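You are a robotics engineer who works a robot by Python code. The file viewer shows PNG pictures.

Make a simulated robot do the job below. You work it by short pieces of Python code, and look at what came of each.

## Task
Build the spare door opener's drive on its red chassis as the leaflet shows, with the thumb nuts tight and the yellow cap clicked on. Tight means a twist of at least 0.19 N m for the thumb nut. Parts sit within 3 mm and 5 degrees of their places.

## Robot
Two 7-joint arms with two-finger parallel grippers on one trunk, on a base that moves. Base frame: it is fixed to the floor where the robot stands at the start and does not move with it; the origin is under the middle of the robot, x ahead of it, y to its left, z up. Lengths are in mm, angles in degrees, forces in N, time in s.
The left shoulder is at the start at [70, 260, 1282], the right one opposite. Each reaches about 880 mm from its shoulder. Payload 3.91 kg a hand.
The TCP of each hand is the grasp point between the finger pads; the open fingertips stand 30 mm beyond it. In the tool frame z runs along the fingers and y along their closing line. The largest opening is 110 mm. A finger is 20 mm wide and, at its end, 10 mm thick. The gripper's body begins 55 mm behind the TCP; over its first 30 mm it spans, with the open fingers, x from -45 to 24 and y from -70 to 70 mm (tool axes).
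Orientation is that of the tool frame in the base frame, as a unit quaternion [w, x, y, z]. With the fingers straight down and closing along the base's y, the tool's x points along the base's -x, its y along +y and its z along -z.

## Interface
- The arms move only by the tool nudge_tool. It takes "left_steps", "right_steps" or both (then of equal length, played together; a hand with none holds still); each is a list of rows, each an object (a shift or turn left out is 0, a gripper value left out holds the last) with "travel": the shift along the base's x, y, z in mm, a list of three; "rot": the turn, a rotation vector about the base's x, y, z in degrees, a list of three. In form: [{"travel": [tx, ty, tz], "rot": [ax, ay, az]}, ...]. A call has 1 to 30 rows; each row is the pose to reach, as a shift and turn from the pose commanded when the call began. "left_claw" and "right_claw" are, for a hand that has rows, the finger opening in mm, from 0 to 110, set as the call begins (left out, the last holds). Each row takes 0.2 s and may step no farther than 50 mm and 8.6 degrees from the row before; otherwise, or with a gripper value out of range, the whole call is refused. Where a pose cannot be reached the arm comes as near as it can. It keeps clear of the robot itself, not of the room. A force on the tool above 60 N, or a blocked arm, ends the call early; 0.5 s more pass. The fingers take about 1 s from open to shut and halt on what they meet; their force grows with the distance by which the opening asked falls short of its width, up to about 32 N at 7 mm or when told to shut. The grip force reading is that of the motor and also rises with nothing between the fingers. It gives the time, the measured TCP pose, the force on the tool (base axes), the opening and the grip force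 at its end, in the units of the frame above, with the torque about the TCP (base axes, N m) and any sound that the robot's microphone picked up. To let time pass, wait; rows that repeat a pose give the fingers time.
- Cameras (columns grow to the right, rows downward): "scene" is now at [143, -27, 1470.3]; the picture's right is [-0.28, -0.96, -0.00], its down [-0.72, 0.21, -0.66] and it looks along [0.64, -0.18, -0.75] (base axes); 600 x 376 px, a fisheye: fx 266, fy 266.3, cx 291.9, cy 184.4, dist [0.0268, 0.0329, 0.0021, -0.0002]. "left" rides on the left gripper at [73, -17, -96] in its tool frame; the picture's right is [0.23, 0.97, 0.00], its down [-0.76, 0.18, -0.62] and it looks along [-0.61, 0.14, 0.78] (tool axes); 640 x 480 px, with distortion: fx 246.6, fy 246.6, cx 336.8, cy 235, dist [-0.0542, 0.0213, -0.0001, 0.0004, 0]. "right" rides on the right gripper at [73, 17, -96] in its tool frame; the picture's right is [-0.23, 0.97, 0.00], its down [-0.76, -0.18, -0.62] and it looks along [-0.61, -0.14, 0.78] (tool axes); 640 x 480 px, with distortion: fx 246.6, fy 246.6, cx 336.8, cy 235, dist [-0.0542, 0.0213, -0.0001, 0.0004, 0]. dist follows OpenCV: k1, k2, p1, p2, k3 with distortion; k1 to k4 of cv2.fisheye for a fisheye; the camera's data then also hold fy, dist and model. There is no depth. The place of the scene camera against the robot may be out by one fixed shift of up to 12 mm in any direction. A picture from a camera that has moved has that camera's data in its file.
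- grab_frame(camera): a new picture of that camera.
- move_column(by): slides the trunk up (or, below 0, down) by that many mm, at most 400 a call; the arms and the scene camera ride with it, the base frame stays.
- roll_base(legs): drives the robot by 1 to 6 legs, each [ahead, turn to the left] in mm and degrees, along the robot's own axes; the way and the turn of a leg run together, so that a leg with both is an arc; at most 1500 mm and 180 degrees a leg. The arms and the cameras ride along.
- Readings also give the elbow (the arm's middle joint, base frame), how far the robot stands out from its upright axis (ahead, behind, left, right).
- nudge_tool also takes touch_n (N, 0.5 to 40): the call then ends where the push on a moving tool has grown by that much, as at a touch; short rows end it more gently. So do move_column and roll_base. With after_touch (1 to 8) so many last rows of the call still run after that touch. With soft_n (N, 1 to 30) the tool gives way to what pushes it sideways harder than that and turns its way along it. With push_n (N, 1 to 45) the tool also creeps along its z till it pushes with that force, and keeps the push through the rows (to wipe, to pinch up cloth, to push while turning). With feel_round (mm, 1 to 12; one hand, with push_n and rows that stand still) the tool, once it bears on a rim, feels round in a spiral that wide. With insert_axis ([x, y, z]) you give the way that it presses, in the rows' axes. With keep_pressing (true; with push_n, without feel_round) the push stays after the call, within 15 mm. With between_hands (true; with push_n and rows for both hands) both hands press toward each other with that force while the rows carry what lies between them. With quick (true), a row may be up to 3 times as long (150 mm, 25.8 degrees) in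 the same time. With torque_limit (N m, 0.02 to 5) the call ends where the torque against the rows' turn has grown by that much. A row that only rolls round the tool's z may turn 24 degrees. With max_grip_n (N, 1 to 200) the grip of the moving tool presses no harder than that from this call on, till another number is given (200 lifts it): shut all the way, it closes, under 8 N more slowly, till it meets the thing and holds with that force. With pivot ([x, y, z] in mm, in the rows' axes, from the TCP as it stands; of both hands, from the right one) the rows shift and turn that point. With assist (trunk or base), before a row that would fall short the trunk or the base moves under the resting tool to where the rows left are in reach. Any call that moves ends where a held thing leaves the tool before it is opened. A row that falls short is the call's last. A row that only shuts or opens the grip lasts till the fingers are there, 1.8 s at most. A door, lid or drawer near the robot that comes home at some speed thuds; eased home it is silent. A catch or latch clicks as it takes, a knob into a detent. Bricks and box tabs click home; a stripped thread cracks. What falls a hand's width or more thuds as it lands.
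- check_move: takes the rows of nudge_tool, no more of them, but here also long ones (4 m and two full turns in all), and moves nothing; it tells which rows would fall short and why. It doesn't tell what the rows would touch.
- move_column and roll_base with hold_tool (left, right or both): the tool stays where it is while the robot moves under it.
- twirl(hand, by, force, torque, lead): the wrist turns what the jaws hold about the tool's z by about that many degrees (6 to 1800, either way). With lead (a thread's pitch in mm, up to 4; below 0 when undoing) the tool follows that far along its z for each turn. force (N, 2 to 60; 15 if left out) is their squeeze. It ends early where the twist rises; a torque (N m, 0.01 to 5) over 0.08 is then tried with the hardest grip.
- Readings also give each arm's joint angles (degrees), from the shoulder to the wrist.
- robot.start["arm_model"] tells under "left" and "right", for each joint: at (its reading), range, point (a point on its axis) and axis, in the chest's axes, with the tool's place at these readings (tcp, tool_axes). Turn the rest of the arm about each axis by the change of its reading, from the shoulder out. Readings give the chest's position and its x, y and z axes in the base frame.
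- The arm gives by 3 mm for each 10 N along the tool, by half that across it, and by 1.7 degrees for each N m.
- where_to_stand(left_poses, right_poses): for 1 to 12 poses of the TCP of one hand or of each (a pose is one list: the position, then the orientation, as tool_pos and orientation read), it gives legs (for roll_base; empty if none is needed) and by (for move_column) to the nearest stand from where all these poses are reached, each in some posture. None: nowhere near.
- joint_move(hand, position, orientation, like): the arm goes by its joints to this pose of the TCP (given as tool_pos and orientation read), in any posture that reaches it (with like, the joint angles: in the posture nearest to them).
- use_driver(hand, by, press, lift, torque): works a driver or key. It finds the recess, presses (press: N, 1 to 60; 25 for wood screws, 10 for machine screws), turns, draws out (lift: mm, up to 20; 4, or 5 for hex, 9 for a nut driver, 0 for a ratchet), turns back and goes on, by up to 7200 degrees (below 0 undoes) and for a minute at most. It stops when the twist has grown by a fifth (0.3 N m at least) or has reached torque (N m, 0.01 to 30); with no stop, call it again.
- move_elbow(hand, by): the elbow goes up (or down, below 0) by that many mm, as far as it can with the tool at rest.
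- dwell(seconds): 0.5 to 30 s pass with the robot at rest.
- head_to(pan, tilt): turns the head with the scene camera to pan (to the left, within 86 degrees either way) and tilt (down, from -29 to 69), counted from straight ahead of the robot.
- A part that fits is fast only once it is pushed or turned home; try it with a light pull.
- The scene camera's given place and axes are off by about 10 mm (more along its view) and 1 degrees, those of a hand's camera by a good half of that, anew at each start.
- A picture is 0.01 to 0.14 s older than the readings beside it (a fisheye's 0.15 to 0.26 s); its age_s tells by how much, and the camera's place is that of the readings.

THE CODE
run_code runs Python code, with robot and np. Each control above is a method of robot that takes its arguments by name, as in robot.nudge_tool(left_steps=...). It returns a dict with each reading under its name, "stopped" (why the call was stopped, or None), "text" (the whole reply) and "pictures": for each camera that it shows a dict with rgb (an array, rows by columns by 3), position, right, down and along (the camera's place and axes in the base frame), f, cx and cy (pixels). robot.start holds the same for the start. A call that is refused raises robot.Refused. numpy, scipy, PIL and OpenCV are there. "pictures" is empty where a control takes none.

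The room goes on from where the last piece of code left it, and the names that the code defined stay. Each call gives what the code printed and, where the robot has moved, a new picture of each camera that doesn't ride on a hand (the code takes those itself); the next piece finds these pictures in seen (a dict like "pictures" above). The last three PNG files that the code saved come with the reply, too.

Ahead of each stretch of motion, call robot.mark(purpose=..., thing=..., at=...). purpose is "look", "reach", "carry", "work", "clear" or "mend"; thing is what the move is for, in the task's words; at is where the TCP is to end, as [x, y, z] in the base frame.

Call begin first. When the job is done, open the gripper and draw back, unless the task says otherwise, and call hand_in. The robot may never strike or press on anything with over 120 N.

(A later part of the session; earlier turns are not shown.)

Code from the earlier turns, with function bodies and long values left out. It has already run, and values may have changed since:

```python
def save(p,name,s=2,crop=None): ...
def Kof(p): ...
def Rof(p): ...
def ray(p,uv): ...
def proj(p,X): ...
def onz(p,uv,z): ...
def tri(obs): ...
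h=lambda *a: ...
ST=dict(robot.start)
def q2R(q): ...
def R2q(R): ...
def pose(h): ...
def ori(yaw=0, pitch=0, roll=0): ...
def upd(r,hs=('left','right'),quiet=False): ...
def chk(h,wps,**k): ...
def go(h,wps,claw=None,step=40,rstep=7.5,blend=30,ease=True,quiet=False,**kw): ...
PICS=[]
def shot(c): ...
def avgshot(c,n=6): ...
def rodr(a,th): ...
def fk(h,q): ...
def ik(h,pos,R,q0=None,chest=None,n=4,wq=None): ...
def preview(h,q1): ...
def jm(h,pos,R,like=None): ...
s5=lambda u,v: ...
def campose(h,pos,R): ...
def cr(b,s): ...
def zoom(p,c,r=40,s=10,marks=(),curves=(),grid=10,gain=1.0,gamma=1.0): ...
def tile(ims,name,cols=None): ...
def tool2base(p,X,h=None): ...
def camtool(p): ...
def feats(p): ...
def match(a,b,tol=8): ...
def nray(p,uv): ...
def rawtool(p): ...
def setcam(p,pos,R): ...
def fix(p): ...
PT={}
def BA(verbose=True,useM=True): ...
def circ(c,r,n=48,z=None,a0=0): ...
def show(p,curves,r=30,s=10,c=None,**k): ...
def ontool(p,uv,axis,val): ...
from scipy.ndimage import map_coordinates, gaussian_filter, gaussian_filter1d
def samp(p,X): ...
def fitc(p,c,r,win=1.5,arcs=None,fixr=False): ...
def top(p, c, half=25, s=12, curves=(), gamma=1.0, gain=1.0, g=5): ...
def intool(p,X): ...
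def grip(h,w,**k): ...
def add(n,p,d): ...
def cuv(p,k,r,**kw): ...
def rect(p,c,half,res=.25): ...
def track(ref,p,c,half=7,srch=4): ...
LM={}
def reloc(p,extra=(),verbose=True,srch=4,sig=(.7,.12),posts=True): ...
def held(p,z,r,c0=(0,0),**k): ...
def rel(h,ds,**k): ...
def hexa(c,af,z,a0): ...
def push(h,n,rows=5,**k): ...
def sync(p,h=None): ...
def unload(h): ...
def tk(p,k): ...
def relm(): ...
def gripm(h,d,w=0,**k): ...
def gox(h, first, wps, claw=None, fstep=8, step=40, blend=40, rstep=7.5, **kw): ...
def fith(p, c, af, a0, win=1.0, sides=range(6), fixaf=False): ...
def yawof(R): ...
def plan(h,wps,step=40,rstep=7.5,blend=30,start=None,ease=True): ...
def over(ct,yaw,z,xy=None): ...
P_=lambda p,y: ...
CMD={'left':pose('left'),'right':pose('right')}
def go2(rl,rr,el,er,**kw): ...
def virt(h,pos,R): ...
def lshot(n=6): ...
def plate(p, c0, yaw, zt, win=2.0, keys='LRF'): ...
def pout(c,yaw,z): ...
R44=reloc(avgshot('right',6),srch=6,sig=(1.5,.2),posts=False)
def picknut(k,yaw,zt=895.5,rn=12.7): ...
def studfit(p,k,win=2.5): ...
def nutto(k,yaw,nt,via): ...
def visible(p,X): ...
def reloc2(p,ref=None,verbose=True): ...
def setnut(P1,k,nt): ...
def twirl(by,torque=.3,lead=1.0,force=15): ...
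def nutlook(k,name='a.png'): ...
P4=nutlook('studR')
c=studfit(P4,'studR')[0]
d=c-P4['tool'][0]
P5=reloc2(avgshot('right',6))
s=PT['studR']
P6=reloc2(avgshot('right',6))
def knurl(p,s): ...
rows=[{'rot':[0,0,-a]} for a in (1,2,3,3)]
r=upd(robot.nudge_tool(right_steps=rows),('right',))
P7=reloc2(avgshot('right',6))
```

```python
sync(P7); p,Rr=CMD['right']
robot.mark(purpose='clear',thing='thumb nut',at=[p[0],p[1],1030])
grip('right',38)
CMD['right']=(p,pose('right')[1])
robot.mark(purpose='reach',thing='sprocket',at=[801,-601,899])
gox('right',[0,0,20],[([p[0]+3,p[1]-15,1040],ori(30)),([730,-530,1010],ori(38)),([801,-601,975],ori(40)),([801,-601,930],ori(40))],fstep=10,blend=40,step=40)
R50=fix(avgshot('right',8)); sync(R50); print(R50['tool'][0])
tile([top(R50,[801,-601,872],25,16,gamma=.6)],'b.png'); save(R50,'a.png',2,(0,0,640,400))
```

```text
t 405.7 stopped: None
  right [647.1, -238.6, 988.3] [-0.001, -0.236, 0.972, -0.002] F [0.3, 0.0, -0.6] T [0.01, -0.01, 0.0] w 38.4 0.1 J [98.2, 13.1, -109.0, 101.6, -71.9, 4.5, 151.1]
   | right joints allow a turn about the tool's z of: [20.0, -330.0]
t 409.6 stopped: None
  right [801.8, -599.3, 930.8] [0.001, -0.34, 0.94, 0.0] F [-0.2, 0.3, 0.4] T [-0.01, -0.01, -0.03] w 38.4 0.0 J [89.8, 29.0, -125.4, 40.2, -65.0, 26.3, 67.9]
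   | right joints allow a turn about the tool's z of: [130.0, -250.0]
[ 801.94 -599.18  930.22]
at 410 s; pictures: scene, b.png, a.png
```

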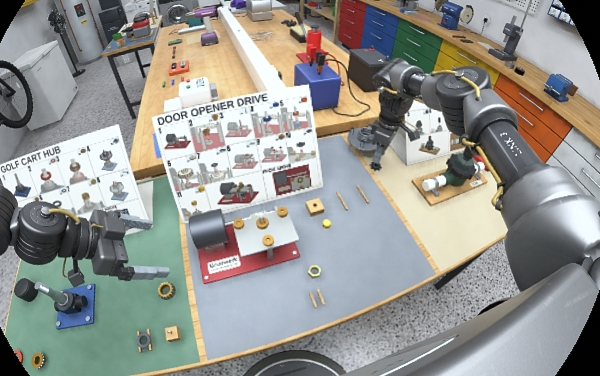

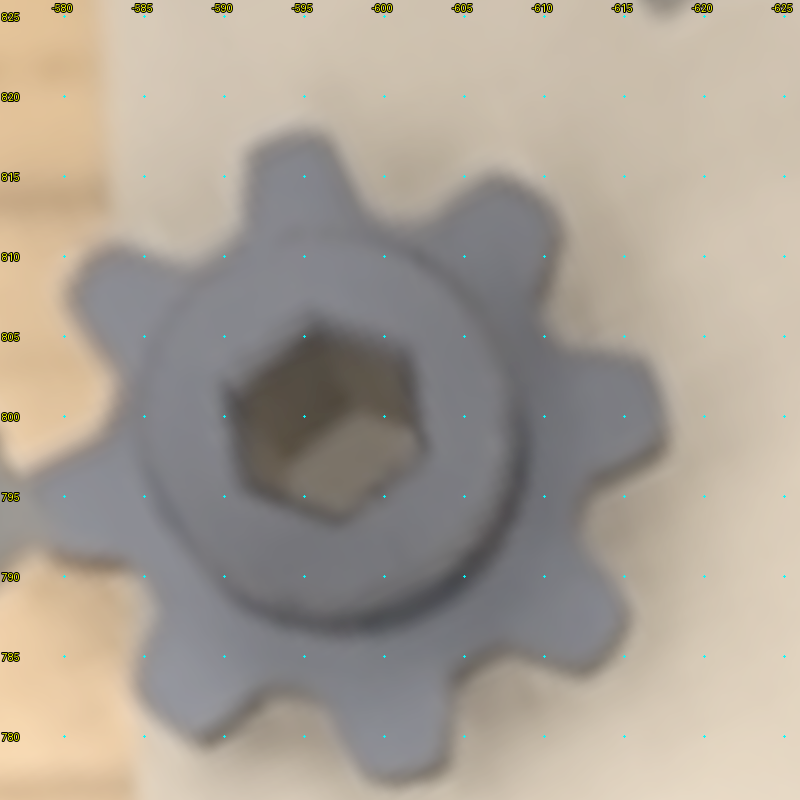

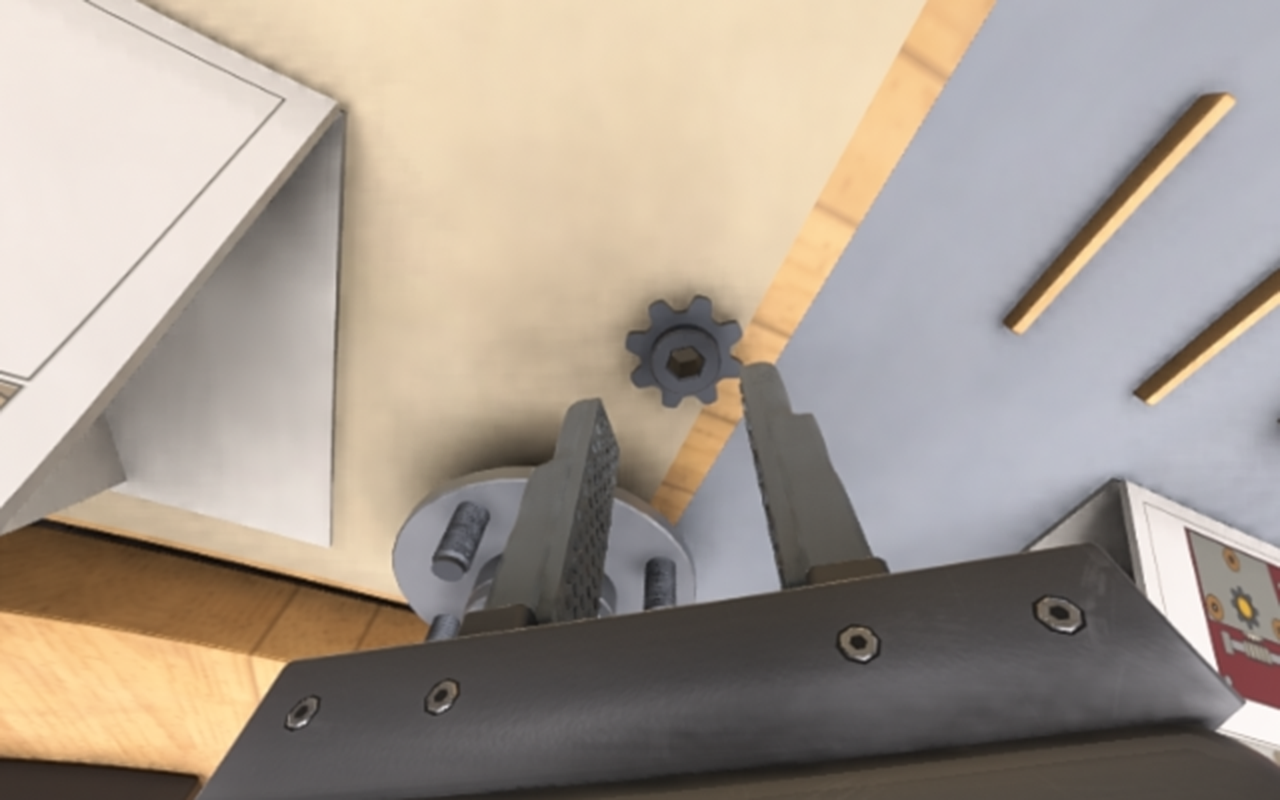

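```python
sc,af,sa=fith(R50,onz(R50,proj(R50,[799.9,-596.3,872]),871),11.7,-20.5); print(sc,af,sa)
go('right',[([sc[0],sc[1],915],ori(40)),([sc[0],sc[1],907],ori(40))],step=10,blend=3,claw=34,quiet=True)
R51=fix(avgshot('right',6)); sync(R51)
c=onz(R51,track(R50,R51,sc,9,5)[0],871); c,af,sa=fith(R51,c,af,sa); print(c,af,sa,R51['tool'][0])
go('right',[([c[0],c[1],903],ori(40)),([c[0],c[1],896.5],ori(40))],step=3,blend=1,ease=False,touch_n=2.5)
R52=fix(avgshot('right',4)); c=onz(R52,track(R51,R52,c,9,5)[0],871); print(intool(R52,c))
assert np.abs(intool(R52,c)[:2]).max()<2.5
grip('right',0,max_grip_n=25)
R53=fix(avgshot('right',8)); sync(R53); c,af,sa=fith(R53,c,af,sa,win=1.5); spt=intool(R53,c); print(spt,af,sa,yawof(R53['tool'][1]))
tile([top(R53,c,25,16,gamma=.55,curves=[hexa(c,af,c[2],sa+30),circ(c,12),circ(c,21,z=865)])],'b.png')
```

```text
[ 800.18 -596.07  871.  ] 12.264559880847438 -20.499302672090035
[ 800.31 -595.85  871.  ] 12.30350537409006 -20.188503129899676 [ 798.94 -596.57  907.11]
t 412.5 stopped: stopped in row 4 (right hand): the force on the tool changed by as much as was asked; the commanded pose now lies on the row's line, as far along as the tool got
  right [800.9, -594.0, 899.2] [0.001, -0.343, 0.939, 0.0] F [-0.4, -0.6, 0.5] T [0.03, -0.01, -0.02] w 34.6 0.1 J [85.9, 27.5, -125.5, 36.9, -62.3, 26.6, 67.5]
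   | right joints allow a turn about the tool's z of: [120.0, -250.0]
   | stopped in row 4 (right hand): the force on the tool changed by as much as was asked; the commanded pose now lies on the row's line, as far along as the tool got
[-0.35 -0.32 28.12]
t 413.3 stopped: None
  right [801.1, -594.0, 899.3] [-0.001, -0.339, 0.941, 0.001] F [-0.9, -0.2, 0.8] T [0.02, 0.03, -0.02] w 23.2 25.4 J [85.9, 27.4, -125.5, 36.6, -62.5, 26.6, 67.8]
   | right joints allow a turn about the tool's z of: [120.0, -250.0]
[-0.24 -0.42 27.55] 11.9907363340305 -18.000430362838667 39.61921248033079
at 413 s; pictures: scene, b.png
```

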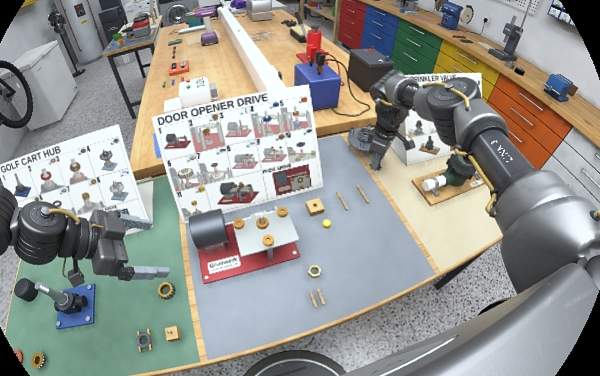

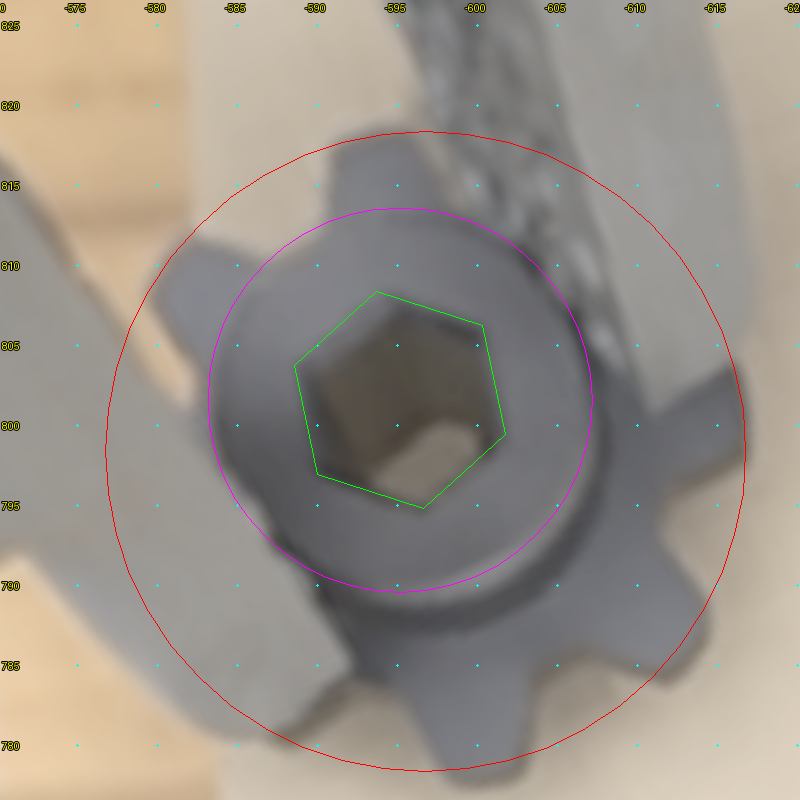

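```python
PF=[p for p in PICS if p['cam']=='right' and abs(p['poses']['right'][0][0]-582)<4 and p['poses']['right'][0][2]<995]
print([(p['id'],round(yawof(p['tool'][1]))) for p in PF])
tp_=[fitc(p,[631.7,-189.7,983.8],3.2,win=1.2) for p in (R44,PF[0],PF[-1])]; print(tp_)
TP,res=tri([(p,proj(p,c_[0])) for p,c_ in zip((R44,PF[0],PF[-1]),tp_)]); print(TP,res)
def edges(a0):
    H=hexa(TP,10,0,a0+30)[:6]; return [np.array([[x,y,961.5],[x,y,976.5]]) for x,y,_ in H]
ims=[]
for p in (R44,PF[-1]):
    ims.append(zoom(p,proj(p,TP-[0,0,12]),24,12,gamma=.7)); ims.append(show(p,[hexa(TP,10,976.5,33)]+edges(3),24,12,c=proj(p,TP-[0,0,12]),gamma=.7))
tile(ims,'a.png',2)
```

```text
[(81, -180), (83, -181), (85, -94)]
[(array([ 631.42, -189.88,  983.8 ]), np.float64(3.306152777182818)), (array([ 631.68, -189.5 ,  983.8 ]), np.float64(3.028805923475458)), (array([ 631.42, -188.81,  983.8 ]), np.float64(2.9523388797284276))]
[ 631.56 -189.34  983.1 ] [array([-0.1,  0. ]), array([-0.1, -0.1]), array([-0.1,  0.1])]
at 413 s; pictures: a.png
```

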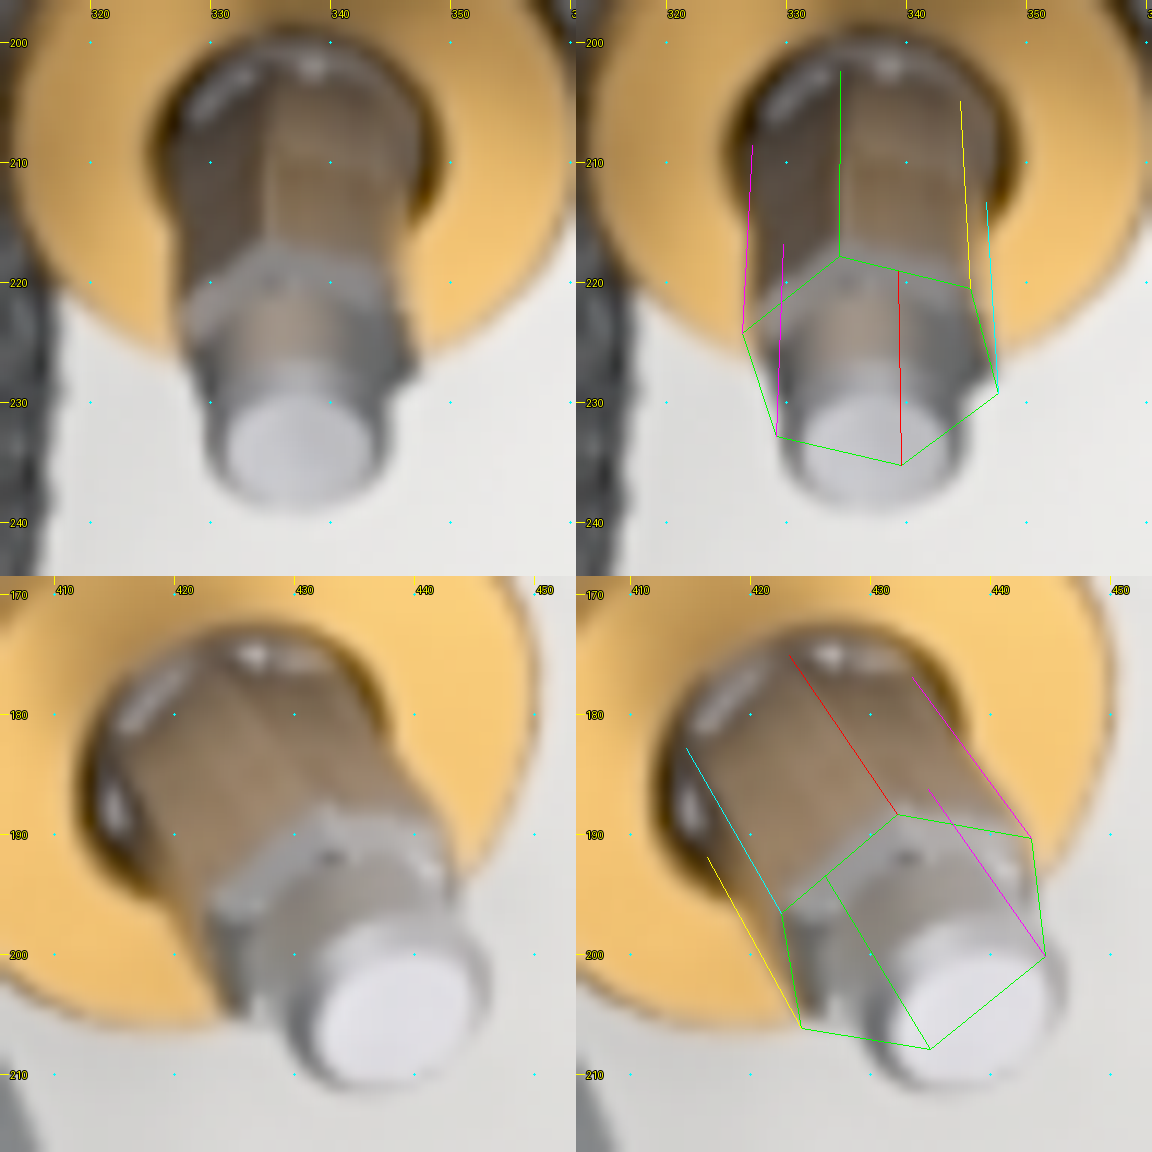

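```python
spt=np.array([.9,-.3,26.5]); Y=61.5
robot.mark(purpose='carry',thing='sprocket',at=list(over(spt,Y,999,TP)))
gox('right',[0,0,12],[([795,-592,985],ori(42)),([690,-430,1040],ori(52)),(over(spt,Y,1058,TP),ori(Y)),(over(spt,Y,1030,TP),ori(Y))],fstep=12,blend=45,step=40)
R54=reloc2(avgshot('right',8)); sync(R54); t,Rr=R54['tool']
c,af,sa=fith(R54,t+Rr.apply(spt),12.2,2.3,win=1); print(c,intool(R54,c),af,sa)
L17=lshot()
tile([top(R54,c,25,16,gamma=.55,curves=[hexa(c,af,c[2],sa+30),circ(c,12),circ(c,21,z=c[2]-6)]),show(L17,[circ(c,12),circ(c,21,z=c[2]-6),circ(TP,4)],25,16)],'b.png')
```

```text
t 417.2 stopped: None
  right [630.7, -190.0, 1029.1] [0.001, -0.513, 0.858, 0.001] F [0.0, 0.5, -0.6] T [-0.02, 0.04, -0.01] w 22.8 25.0 J [105.6, 6.0, -110.8, 102.7, -68.0, 11.0, 124.6]
   | right joints allow a turn about the tool's z of: [50.0, -310.0]
reloc [ 0.9  -0.78  0.31  0.06  0.03  0.01] tool [ 630.59 -190.58 1029.  ] [('studF', 0.2), ('studR', 0.1), ('scrL', 0.3), ('lab2', 0.1), ('scrB', 0.1)]
[ 630.73 -191.08 1002.49] [ 0.45 -0.37 26.5 ] 11.995845269426239 3.411078552655438
at 417 s; pictures: scene, b.png
```

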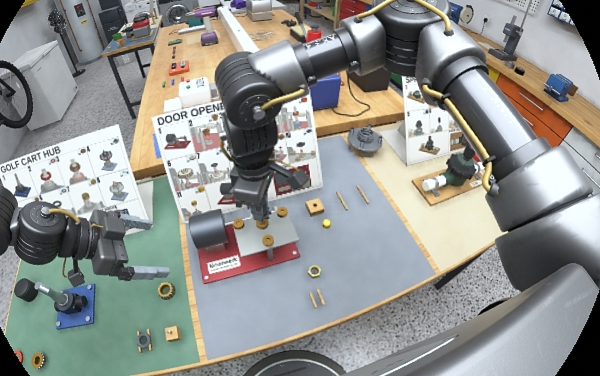

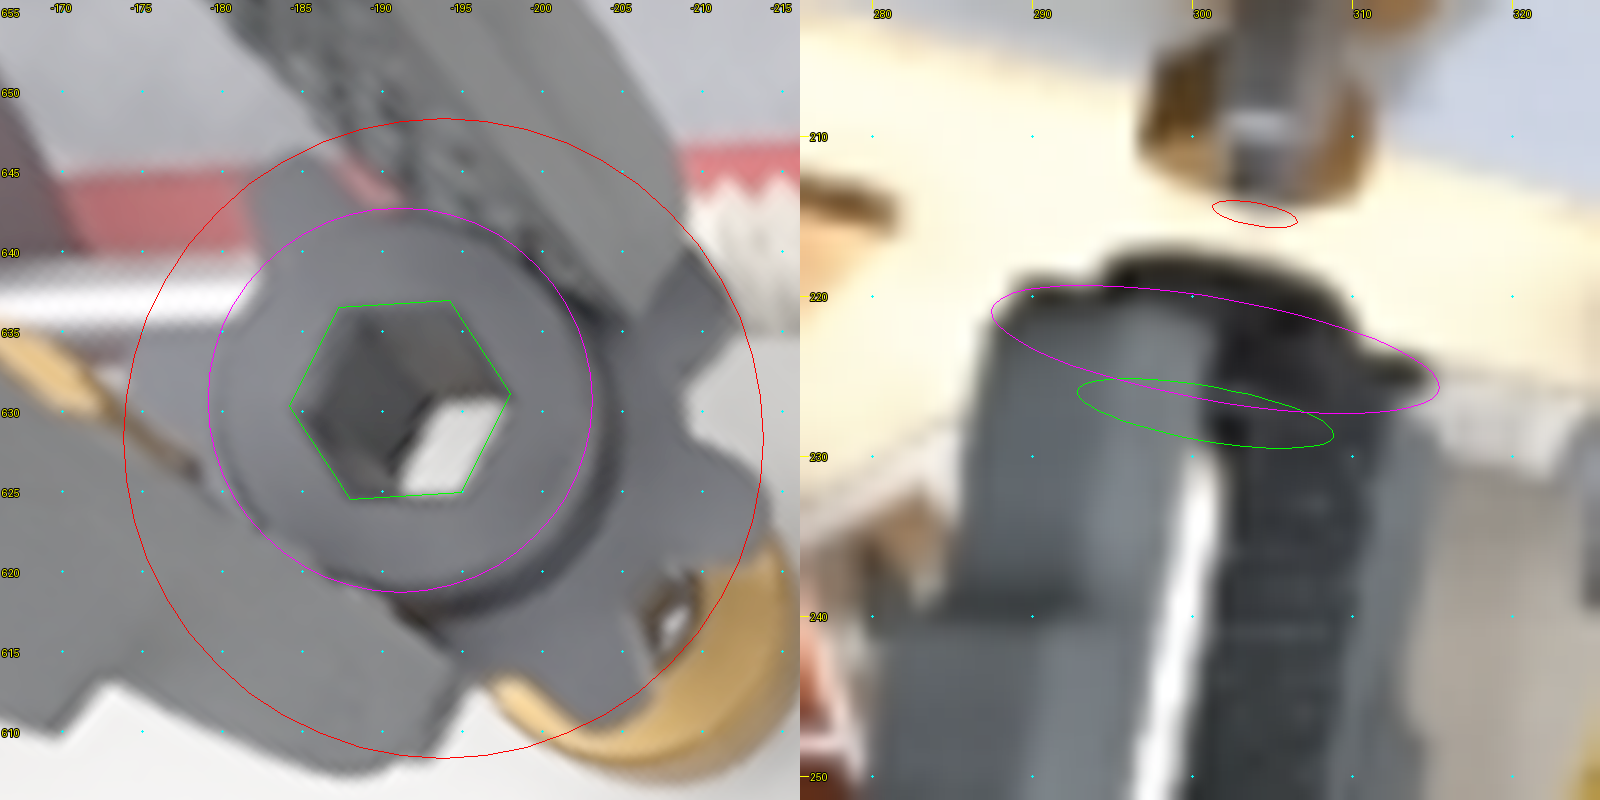

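```python
p=CMD['right'][0]
go('right',[(p+[.95,1.8,-4],ori(61)),(p+[.95,1.8,-31.5],ori(61))],step=3.5,blend=.5,ease=False,touch_n=4)
R55=reloc2(avgshot('right',6)); t,Rr=R55['tool']; c=t+Rr.apply([.7,-.35,26.5]); print(c)
L17=lshot()
tile([zoom(R55,(336,205),40,10,gamma=.6),show(L17,[circ(c,12),circ(c,21,z=c[2]-6),circ(TP,4)],25,16)],'b.png')
```

```text
t 420.0 stopped: stopped in row 10 (right hand): the force on the tool changed by as much as was asked; the commanded pose now lies on the row's line, as far along as the tool got
  right [631.9, -188.5, 1000.1] [0.001, -0.509, 0.861, 0.0] F [-0.3, 0.6, 0.3] T [0.0, 0.01, -0.01] w 22.8 24.9 J [103.1, 5.0, -113.4, 101.1, -65.8, 8.6, 124.5]
   | right joints allow a turn about the tool's z of: [50.0, -310.0]
   | stopped in row 10 (right hand): the force on the tool changed by as much as was asked; the commanded pose now lies on the row's line, as far along as the tool got
reloc [ 0.36 -0.44 -0.02  0.11  0.15  0.03] tool [ 632.46 -189.02 1000.03] [('studF', 0.1), ('studR', 0.1), ('scrL', 0.2), ('scrB', 0.3)]
[ 632.43 -189.71  973.53]
at 420 s; pictures: scene, b.png
```

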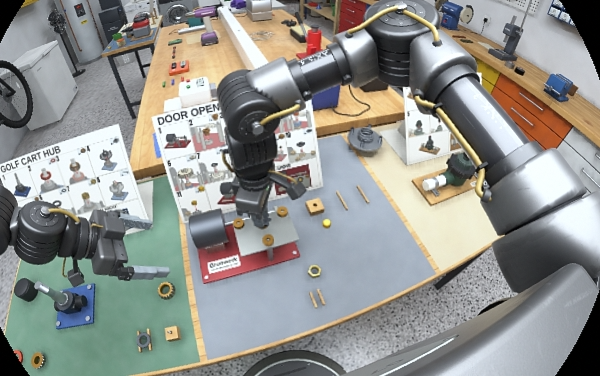

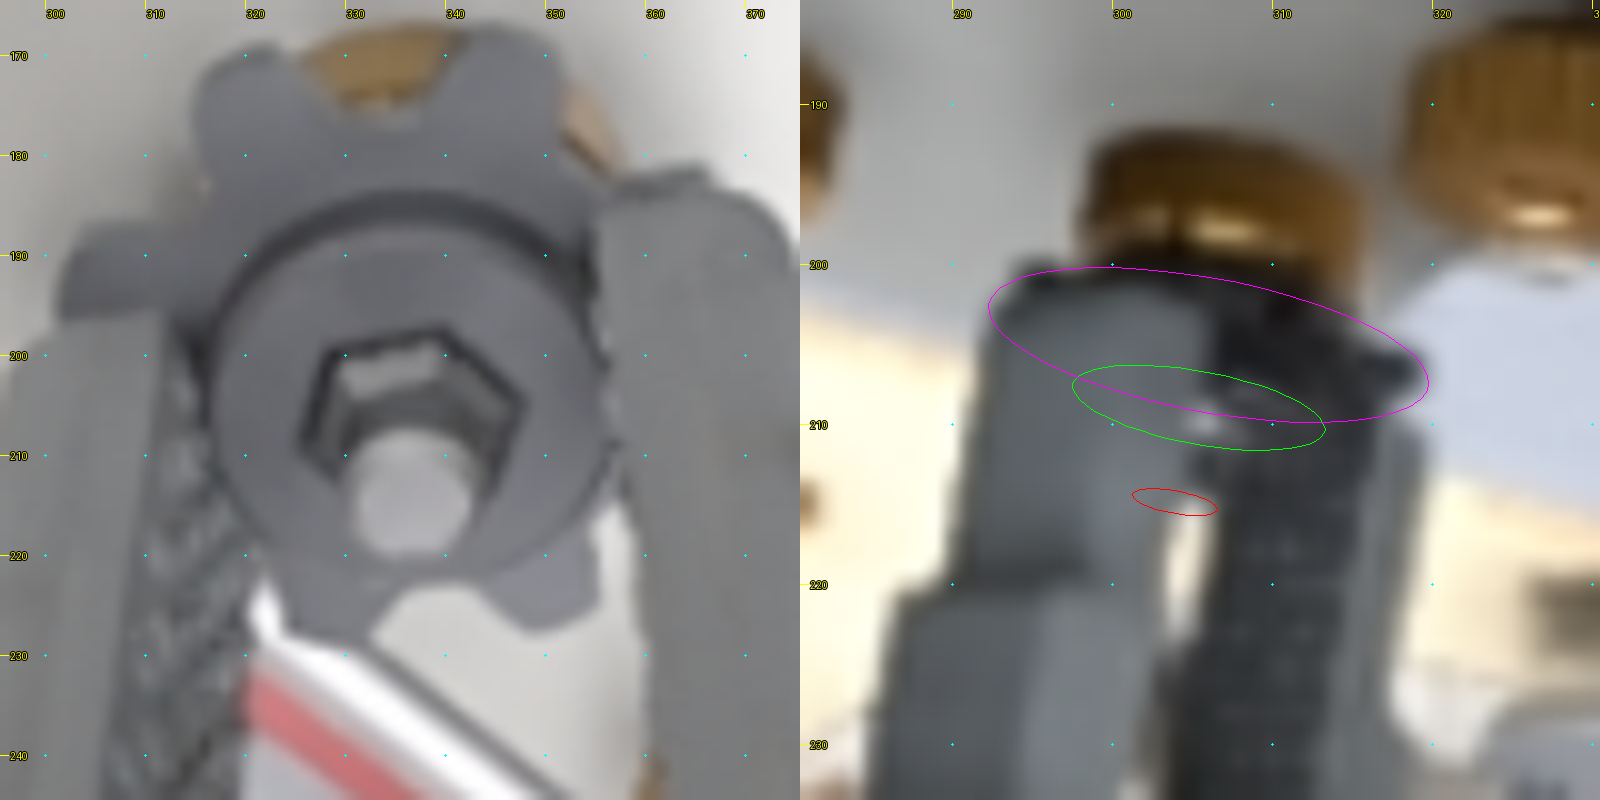

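```python
sync(R55); p=CMD['right'][0]; cp=PT['cap']
robot.mark(purpose='clear',thing='sprocket',at=[p[0],p[1],1035])
grip('right',35)
robot.mark(purpose='reach',thing='yellow cap',at=[cp[0],cp[1],895])
gox('right',[0,0,15],[([p[0],p[1]-4,1048],ori(60)),([cp[0],cp[1]+5,1030],ori(52)),([cp[0],cp[1],922],ori(50))],fstep=15,blend=30,step=36)
R56=reloc2(avgshot('right',6)); sync(R56); LM.pop('cap')
c,r=fitc(R56,cp-[0,0,1],11,win=2.5,arcs=[(-40,140)]); c1,r1=fitc(R56,np.r_[c[:2],cp[2]],9.3,win=1); print(c,r,c1,r1)
L18=lshot(8)
tile([top(R56,cp,20,20,gamma=1.5,curves=[circ(c,r),circ(c1,r1),circ(c,11,z=860.2)]),zoom(L18,(305,205),25,16)],'b.png')
```

```text
t 420.6 stopped: None
  right [632.6, -187.1, 1001.0] [0.001, -0.509, 0.861, 0.0] F [0.6, 0.1, 1.4] T [0.0, 0.01, 0.02] w 35.0 0.1 J [103.1, 5.0, -113.3, 101.3, -65.8, 8.6, 124.6]
   | right joints allow a turn about the tool's z of: [50.0, -310.0]
t 423.4 stopped: None
  right [639.0, -358.8, 922.0] [-0.003, -0.423, 0.906, 0.002] F [0.7, 0.0, 0.2] T [0.01, -0.01, 0.02] w 35.0 0.1 J [96.1, 27.6, -120.9, 106.4, -61.7, -2.0, 117.0]
   | right joints allow a turn about the tool's z of: [60.0, -290.0]
reloc [ 0.63 -1.31 -0.7  -0.05  0.04 -0.07] tool [ 639.92 -359.91  921.6 ] [('scrR', 0.4), ('hex', 0.2)]
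[ 640.08 -359.65  870.99] 10.95929813640712 [ 640.42 -359.33  871.99] 9.05700500007243
at 423 s; pictures: scene, b.png
```

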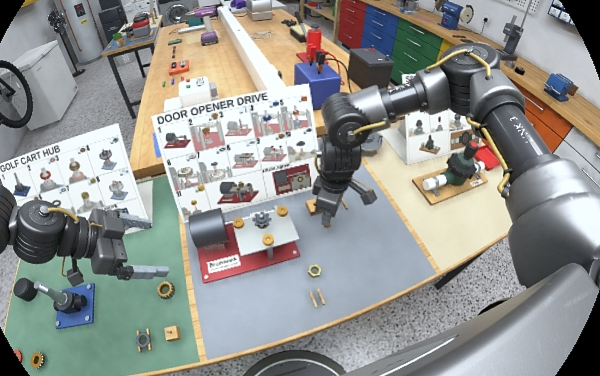

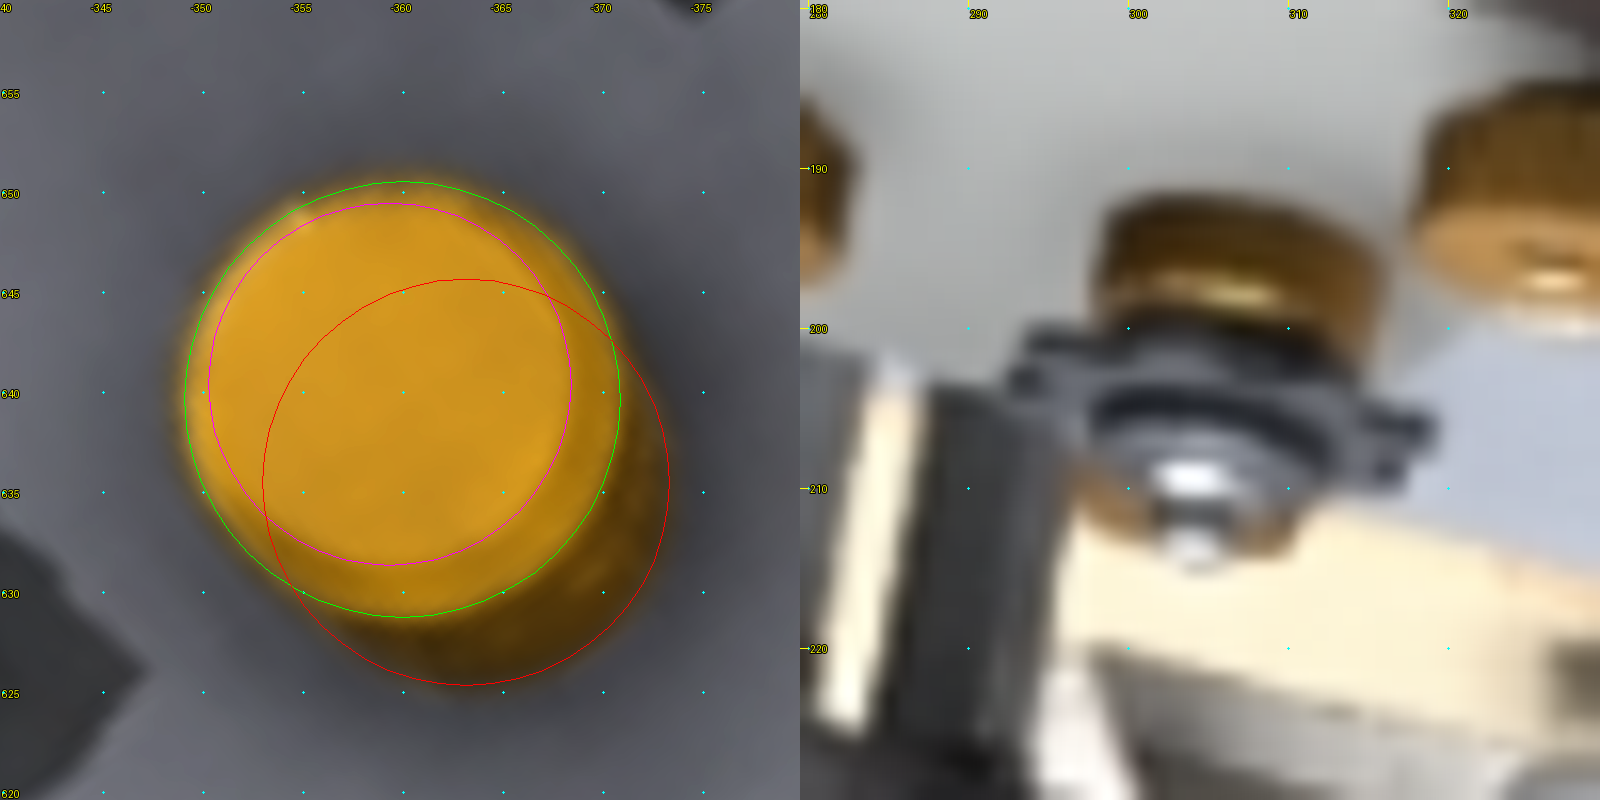

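```python
cc_=onz(R56,proj(R56,c1),872.6)
go('right',[([cc_[0],cc_[1],908],ori(50)),([cc_[0],cc_[1],895.5],ori(50))],step=10,blend=3,quiet=True)
R57=reloc2(avgshot('right',4)); c=fitc(R57,cc_-[0,0,1.6],11,win=2.5,arcs=[(-20,140)],fixr=True)[0]; print(intool(R57,c))
d=c-R57['tool'][0]; d[2]=0; assert np.abs(d).max()<3.5
gripm('right',d if np.abs(d).max()>.8 else [0,0,0],max_grip_n=200)
R58=reloc2(avgshot('right',6)); sync(R58); c=fitc(R58,c,11,win=2,arcs=[(0,120)],fixr=True)[0]; cpt=intool(R58,c); print(cpt,intool(R58,fitc(R58,np.r_[c[:2],860.3],11,win=1.5,arcs=[(180,290)],fixr=True)[0]))
assert 19<ST['right_grip_width']<23
robot.mark(purpose='carry',thing='yellow cap',at=list(over(cpt,55,1011,TP)))
gox('right',[0,0,12],[([640,-352,1030],ori(52)),(over(cpt,55,1075,TP)+[0,-15,0],ori(55)),(over(cpt,55,1052,TP),ori(55))],fstep=12,blend=40,step=36)
R59=reloc2(avgshot('right',8)); sync(R59); t,Rr=R59['tool']
c,ct,_=held(R59,cpt[2],11,cpt[:2],win=1,arcs=[(0,120)],fixr=True); tp,tr=fitc(R59,TP,3.1,win=1.2); print(c,ct,tp,tr)
tile([show(R59,[circ(c,11),circ(c,11,z=c[2]-10.7),circ(tp,tr)],40,10,c=(336,195))],'b.png')
```

```text
reloc [0. 0. 0. 0. 0. 0.] tool [ 639.35 -358.6   895.23] []
[ 0.53 -0.56 24.24]
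t 425.5 stopped: None
  right [638.3, -359.6, 897.1] [0.0, -0.42, 0.908, -0.002] F [-0.1, 0.1, 0.2] T [0.0, 0.02, -0.01] w 20.8 31.9 J [92.9, 27.2, -121.5, 104.4, -60.3, -4.7, 116.1]
   | right joints allow a turn about the tool's z of: [60.0, -290.0]
reloc [0. 0. 0. 0. 0. 0.] tool [ 638.29 -358.97  897.12] []
[-1.3  -0.2  26.12] [-0.8  -0.02 36.82]
t 428.4 stopped: None
  right [632.6, -189.5, 1051.6] [0.001, -0.464, 0.886, 0.001] F [-0.2, -0.8, -0.2] T [0.02, 0.0, -0.02] w 20.8 31.8 J [108.0, 6.6, -109.7, 103.2, -68.6, 13.4, 131.3]
   | right joints allow a turn about the tool's z of: [40.0, -310.0]
reloc [-0.52 -1.24 -0.4   0.06  0.04 -0.08] tool [ 631.47 -191.04 1050.85] [('studF', 0.1), ('studR', 0.2), ('scrL', 0.2), ('lab2', 0.0), ('scrB', 0.1)]
[ 632.27 -190.27 1024.74] [-0.93 -0.24 26.12] [ 631.39 -189.6   983.1 ] 3.1447243963970193
at 428 s; pictures: scene, b.png
```

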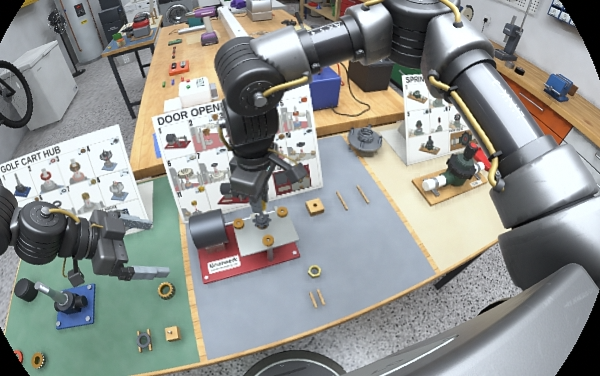

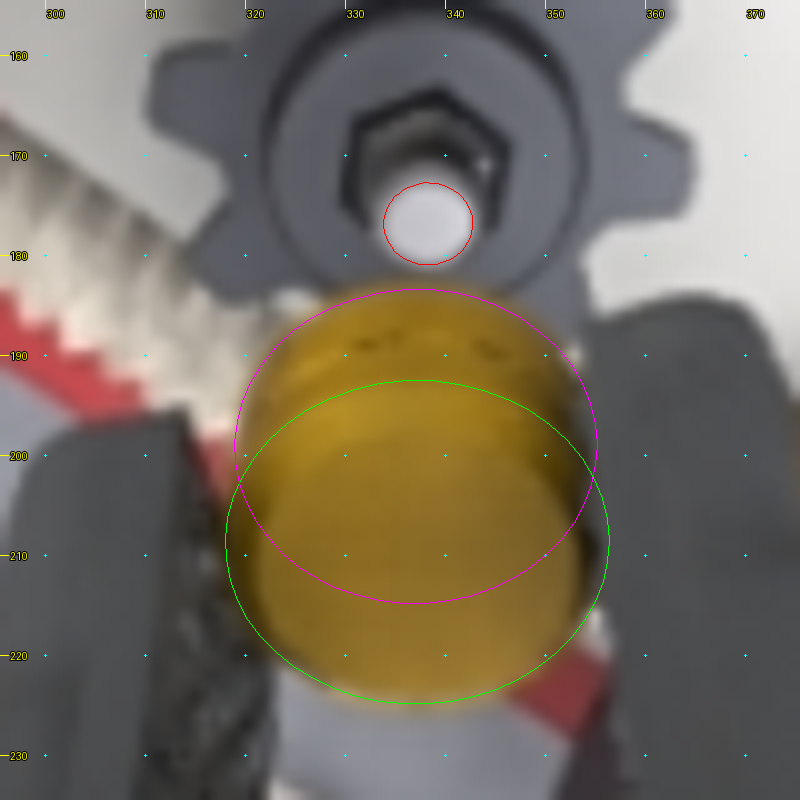

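```python
cpt=np.array([-.45,-.15,25.3]); tg=(tp+TP)/2; d=tg-(t+Rr.apply(cpt))
rel('right',[[d[0],d[1],-28.5]],step=12,quiet=True)
R60=reloc2(avgshot('right',6)); t,Rr=R60['tool']; d=tg-(t+Rr.apply(cpt)); print(d); assert np.abs(d[:2]).max()<3
rel('right',[[d[0]*.9,d[1]*.9,-1.2],[d[0]*.9,d[1]*.9,-13]],step=2,blend=.3,ease=False,touch_n=4)
R61=reloc2(avgshot('right',6)); t,Rr=R61['tool']; print('cap bottom',t+Rr.apply([cpt[0],cpt[1],36.2]))
L19=lshot(); c=t+Rr.apply(cpt)
tile([show(R61,[circ(c,11),circ(c,11,z=c[2]-10.9)],40,10,c=(336,195)),zoom(L19,(305,205),25,16)],'b.png')
```

```text
reloc [-0.41 -1.36 -0.06  0.09  0.05 -0.03] tool [ 631.82 -190.54 1022.3 ] [('studF', 0.1), ('studR', 0.1), ('scrL', 0.2), ('lab2', 0.1), ('scrB', 0.0)]
[ -0.77   0.62 -13.9 ]
t 431.5 stopped: stopped in row 7 (right hand): the force on the tool changed by as much as was asked; the commanded pose now lies on the row's line, as far along as the tool got
  right [632.1, -187.5, 1013.7] [0.001, -0.464, 0.886, 0.001] F [-0.9, -0.4, 0.8] T [-0.01, 0.0, 0.01] w 20.8 32.0 J [103.7, 5.7, -111.5, 101.8, -67.4, 9.3, 130.7]
   | right joints allow a turn about the tool's z of: [40.0, -310.0]
   | stopped in row 7 (right hand): the force on the tool changed by as much as was asked; the commanded pose now lies on the row's line, as far along as the tool got
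reloc [-0.5  -1.15  0.06  0.11  0.04 -0.02] tool [ 631.37 -189.3  1013.09] [('studF', 0.1), ('studR', 0.1), ('scrL', 0.3), ('lab2', 0.1)]
cap bottom [ 631.78 -188.83  976.89]
at 432 s; pictures: scene, b.png
```

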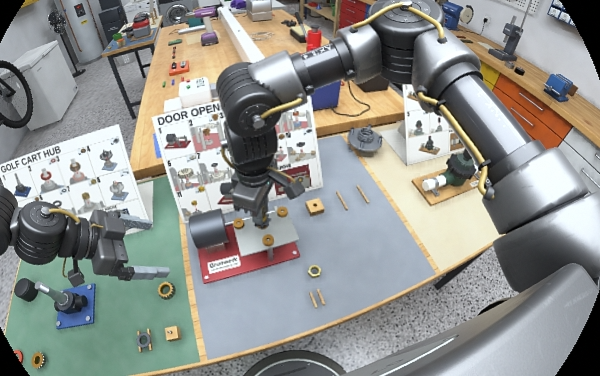

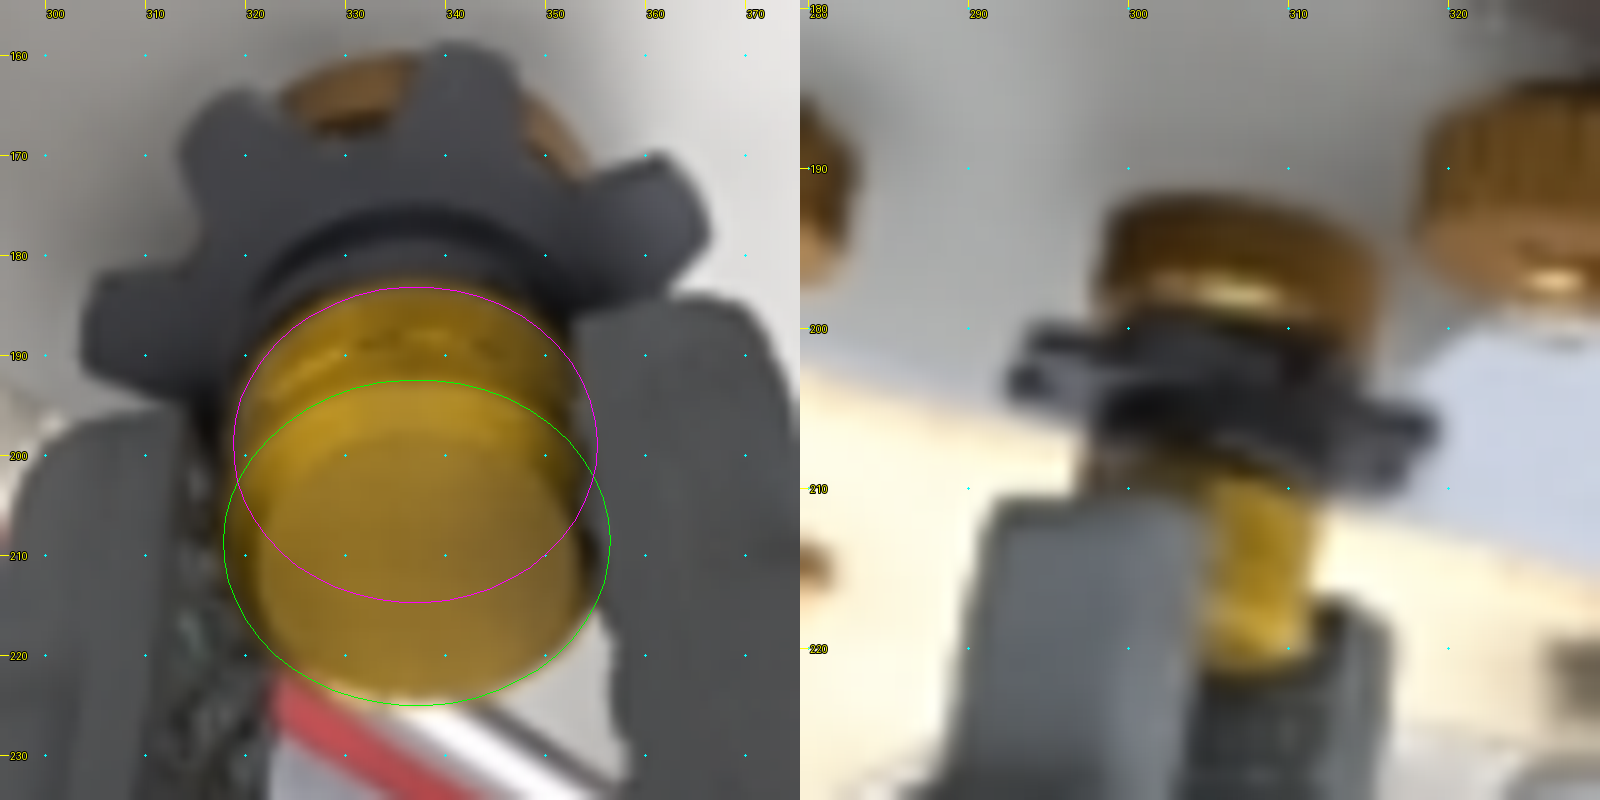

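```python
robot.mark(purpose='work',thing='yellow cap',at=[631.4,-189.3,1011])
r=push('right',24,5); print([ (k,r[k]) for k in r if 'sound' in k or 'hear' in k])
R62=reloc2(avgshot('right',6)); t,Rr=R62['tool']; print('cap bottom',t+Rr.apply([cpt[0],cpt[1],36.2]))
L19=lshot(); c=t+Rr.apply(cpt)
tile([show(R62,[circ(c,11),circ(c,11,z=c[2]-10.9)],40,10,c=(336,195)),zoom(L19,(305,205),25,16)],'b.png')
```

```text
t 432.9 stopped: None
  right [630.2, -187.9, 1011.1] [0.001, -0.462, 0.887, -0.001] F [-0.5, -2.5, 23.8] T [-0.1, 0.02, 0.04] w 20.8 31.8 J [103.4, 5.4, -111.6, 101.1, -67.7, 9.2, 130.4]
   | right joints allow a turn about the tool's z of: [40.0, -310.0]
   | heard: snap
[('heard', 'snap')]
reloc [ 1.07 -1.77  1.09  0.17 -0.   -0.04] tool [ 631.32 -189.42 1011.61] [('studF', 0.2), ('studR', 0.1), ('scrL', 0.3), ('lab2', 0.2)]
cap bottom [ 631.83 -189.08  975.41]
at 433 s; pictures: scene, b.png
```

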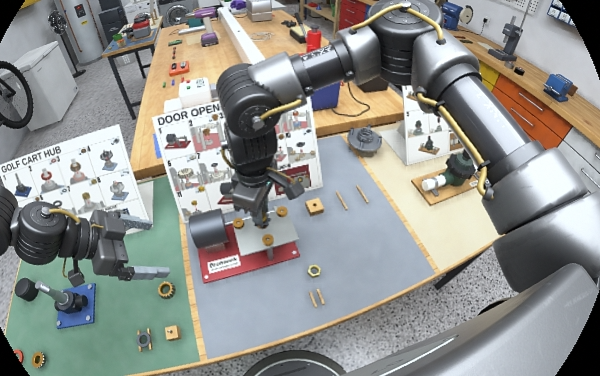

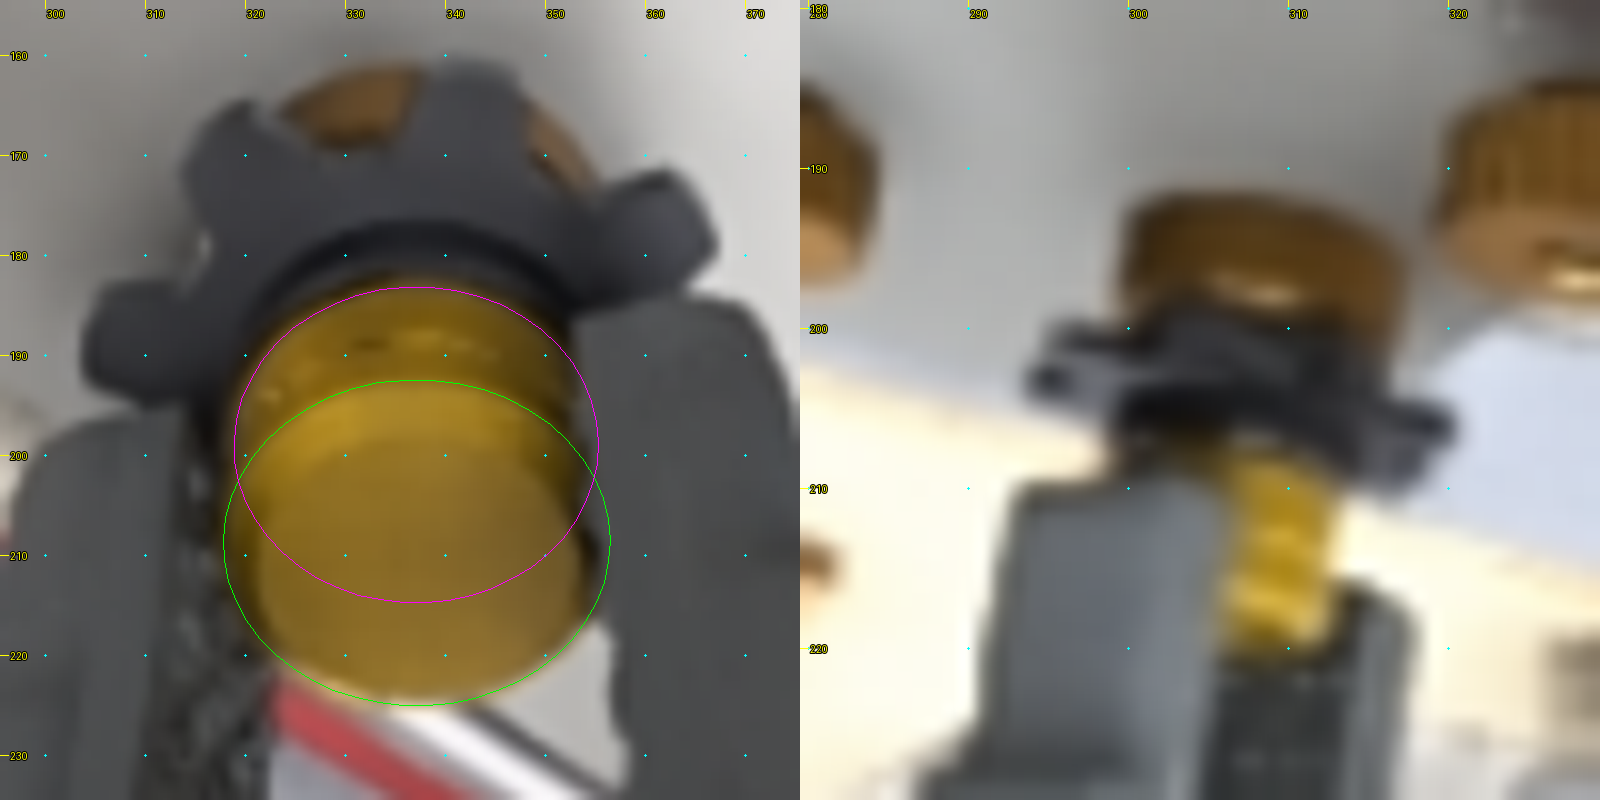

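```python
def dz(zs,**k): return upd(robot.nudge_tool(right_steps=[{'travel':[0,0,float(z)]} for z in zs],**k),('right',))
dz([3,6,8.5])
F=ST['right_contact_force'][2]
up=max(F,0)*.45+2.2 if F>-1.5 else 0
if up: dz([up/2,up,up,up])
R63=reloc2(avgshot('right',6)); t,Rr=R63['tool']; print('cap bottom',t+Rr.apply([cpt[0],cpt[1],36.2]))
L20=lshot()
tile([zoom(L18,(308,185),40,10),zoom(L20,(308,185),40,10)],'b.png')
```

```text
t 433.7 stopped: None
  right [630.4, -187.9, 1011.1] [-0.001, -0.462, 0.887, 0.0] F [-1.0, 0.2, 3.2] T [0.03, -0.06, -0.02] w 20.8 31.7 J [103.5, 5.5, -111.4, 101.4, -67.9, 9.4, 130.5]
   | right joints allow a turn about the tool's z of: [40.0, -310.0]
t 434.6 stopped: None
  right [631.8, -188.1, 1013.6] [-0.002, -0.462, 0.887, 0.001] F [0.2, -0.9, -1.7] T [0.03, -0.02, -0.01] w 20.8 31.9 J [103.6, 5.5, -111.3, 101.3, -68.0, 9.6, 130.4]
   | right joints allow a turn about the tool's z of: [40.0, -310.0]
reloc [ 0.24 -1.23 -0.73  0.04  0.09  0.05] tool [ 631.92 -189.57 1012.57] [('studF', 0.1), ('studR', 0.1), ('scrL', 0.2), ('lab2', 0.1), ('scrB', 0.2)]
cap bottom [ 632.13 -189.29  976.36]
at 435 s; pictures: scene, b.png
```

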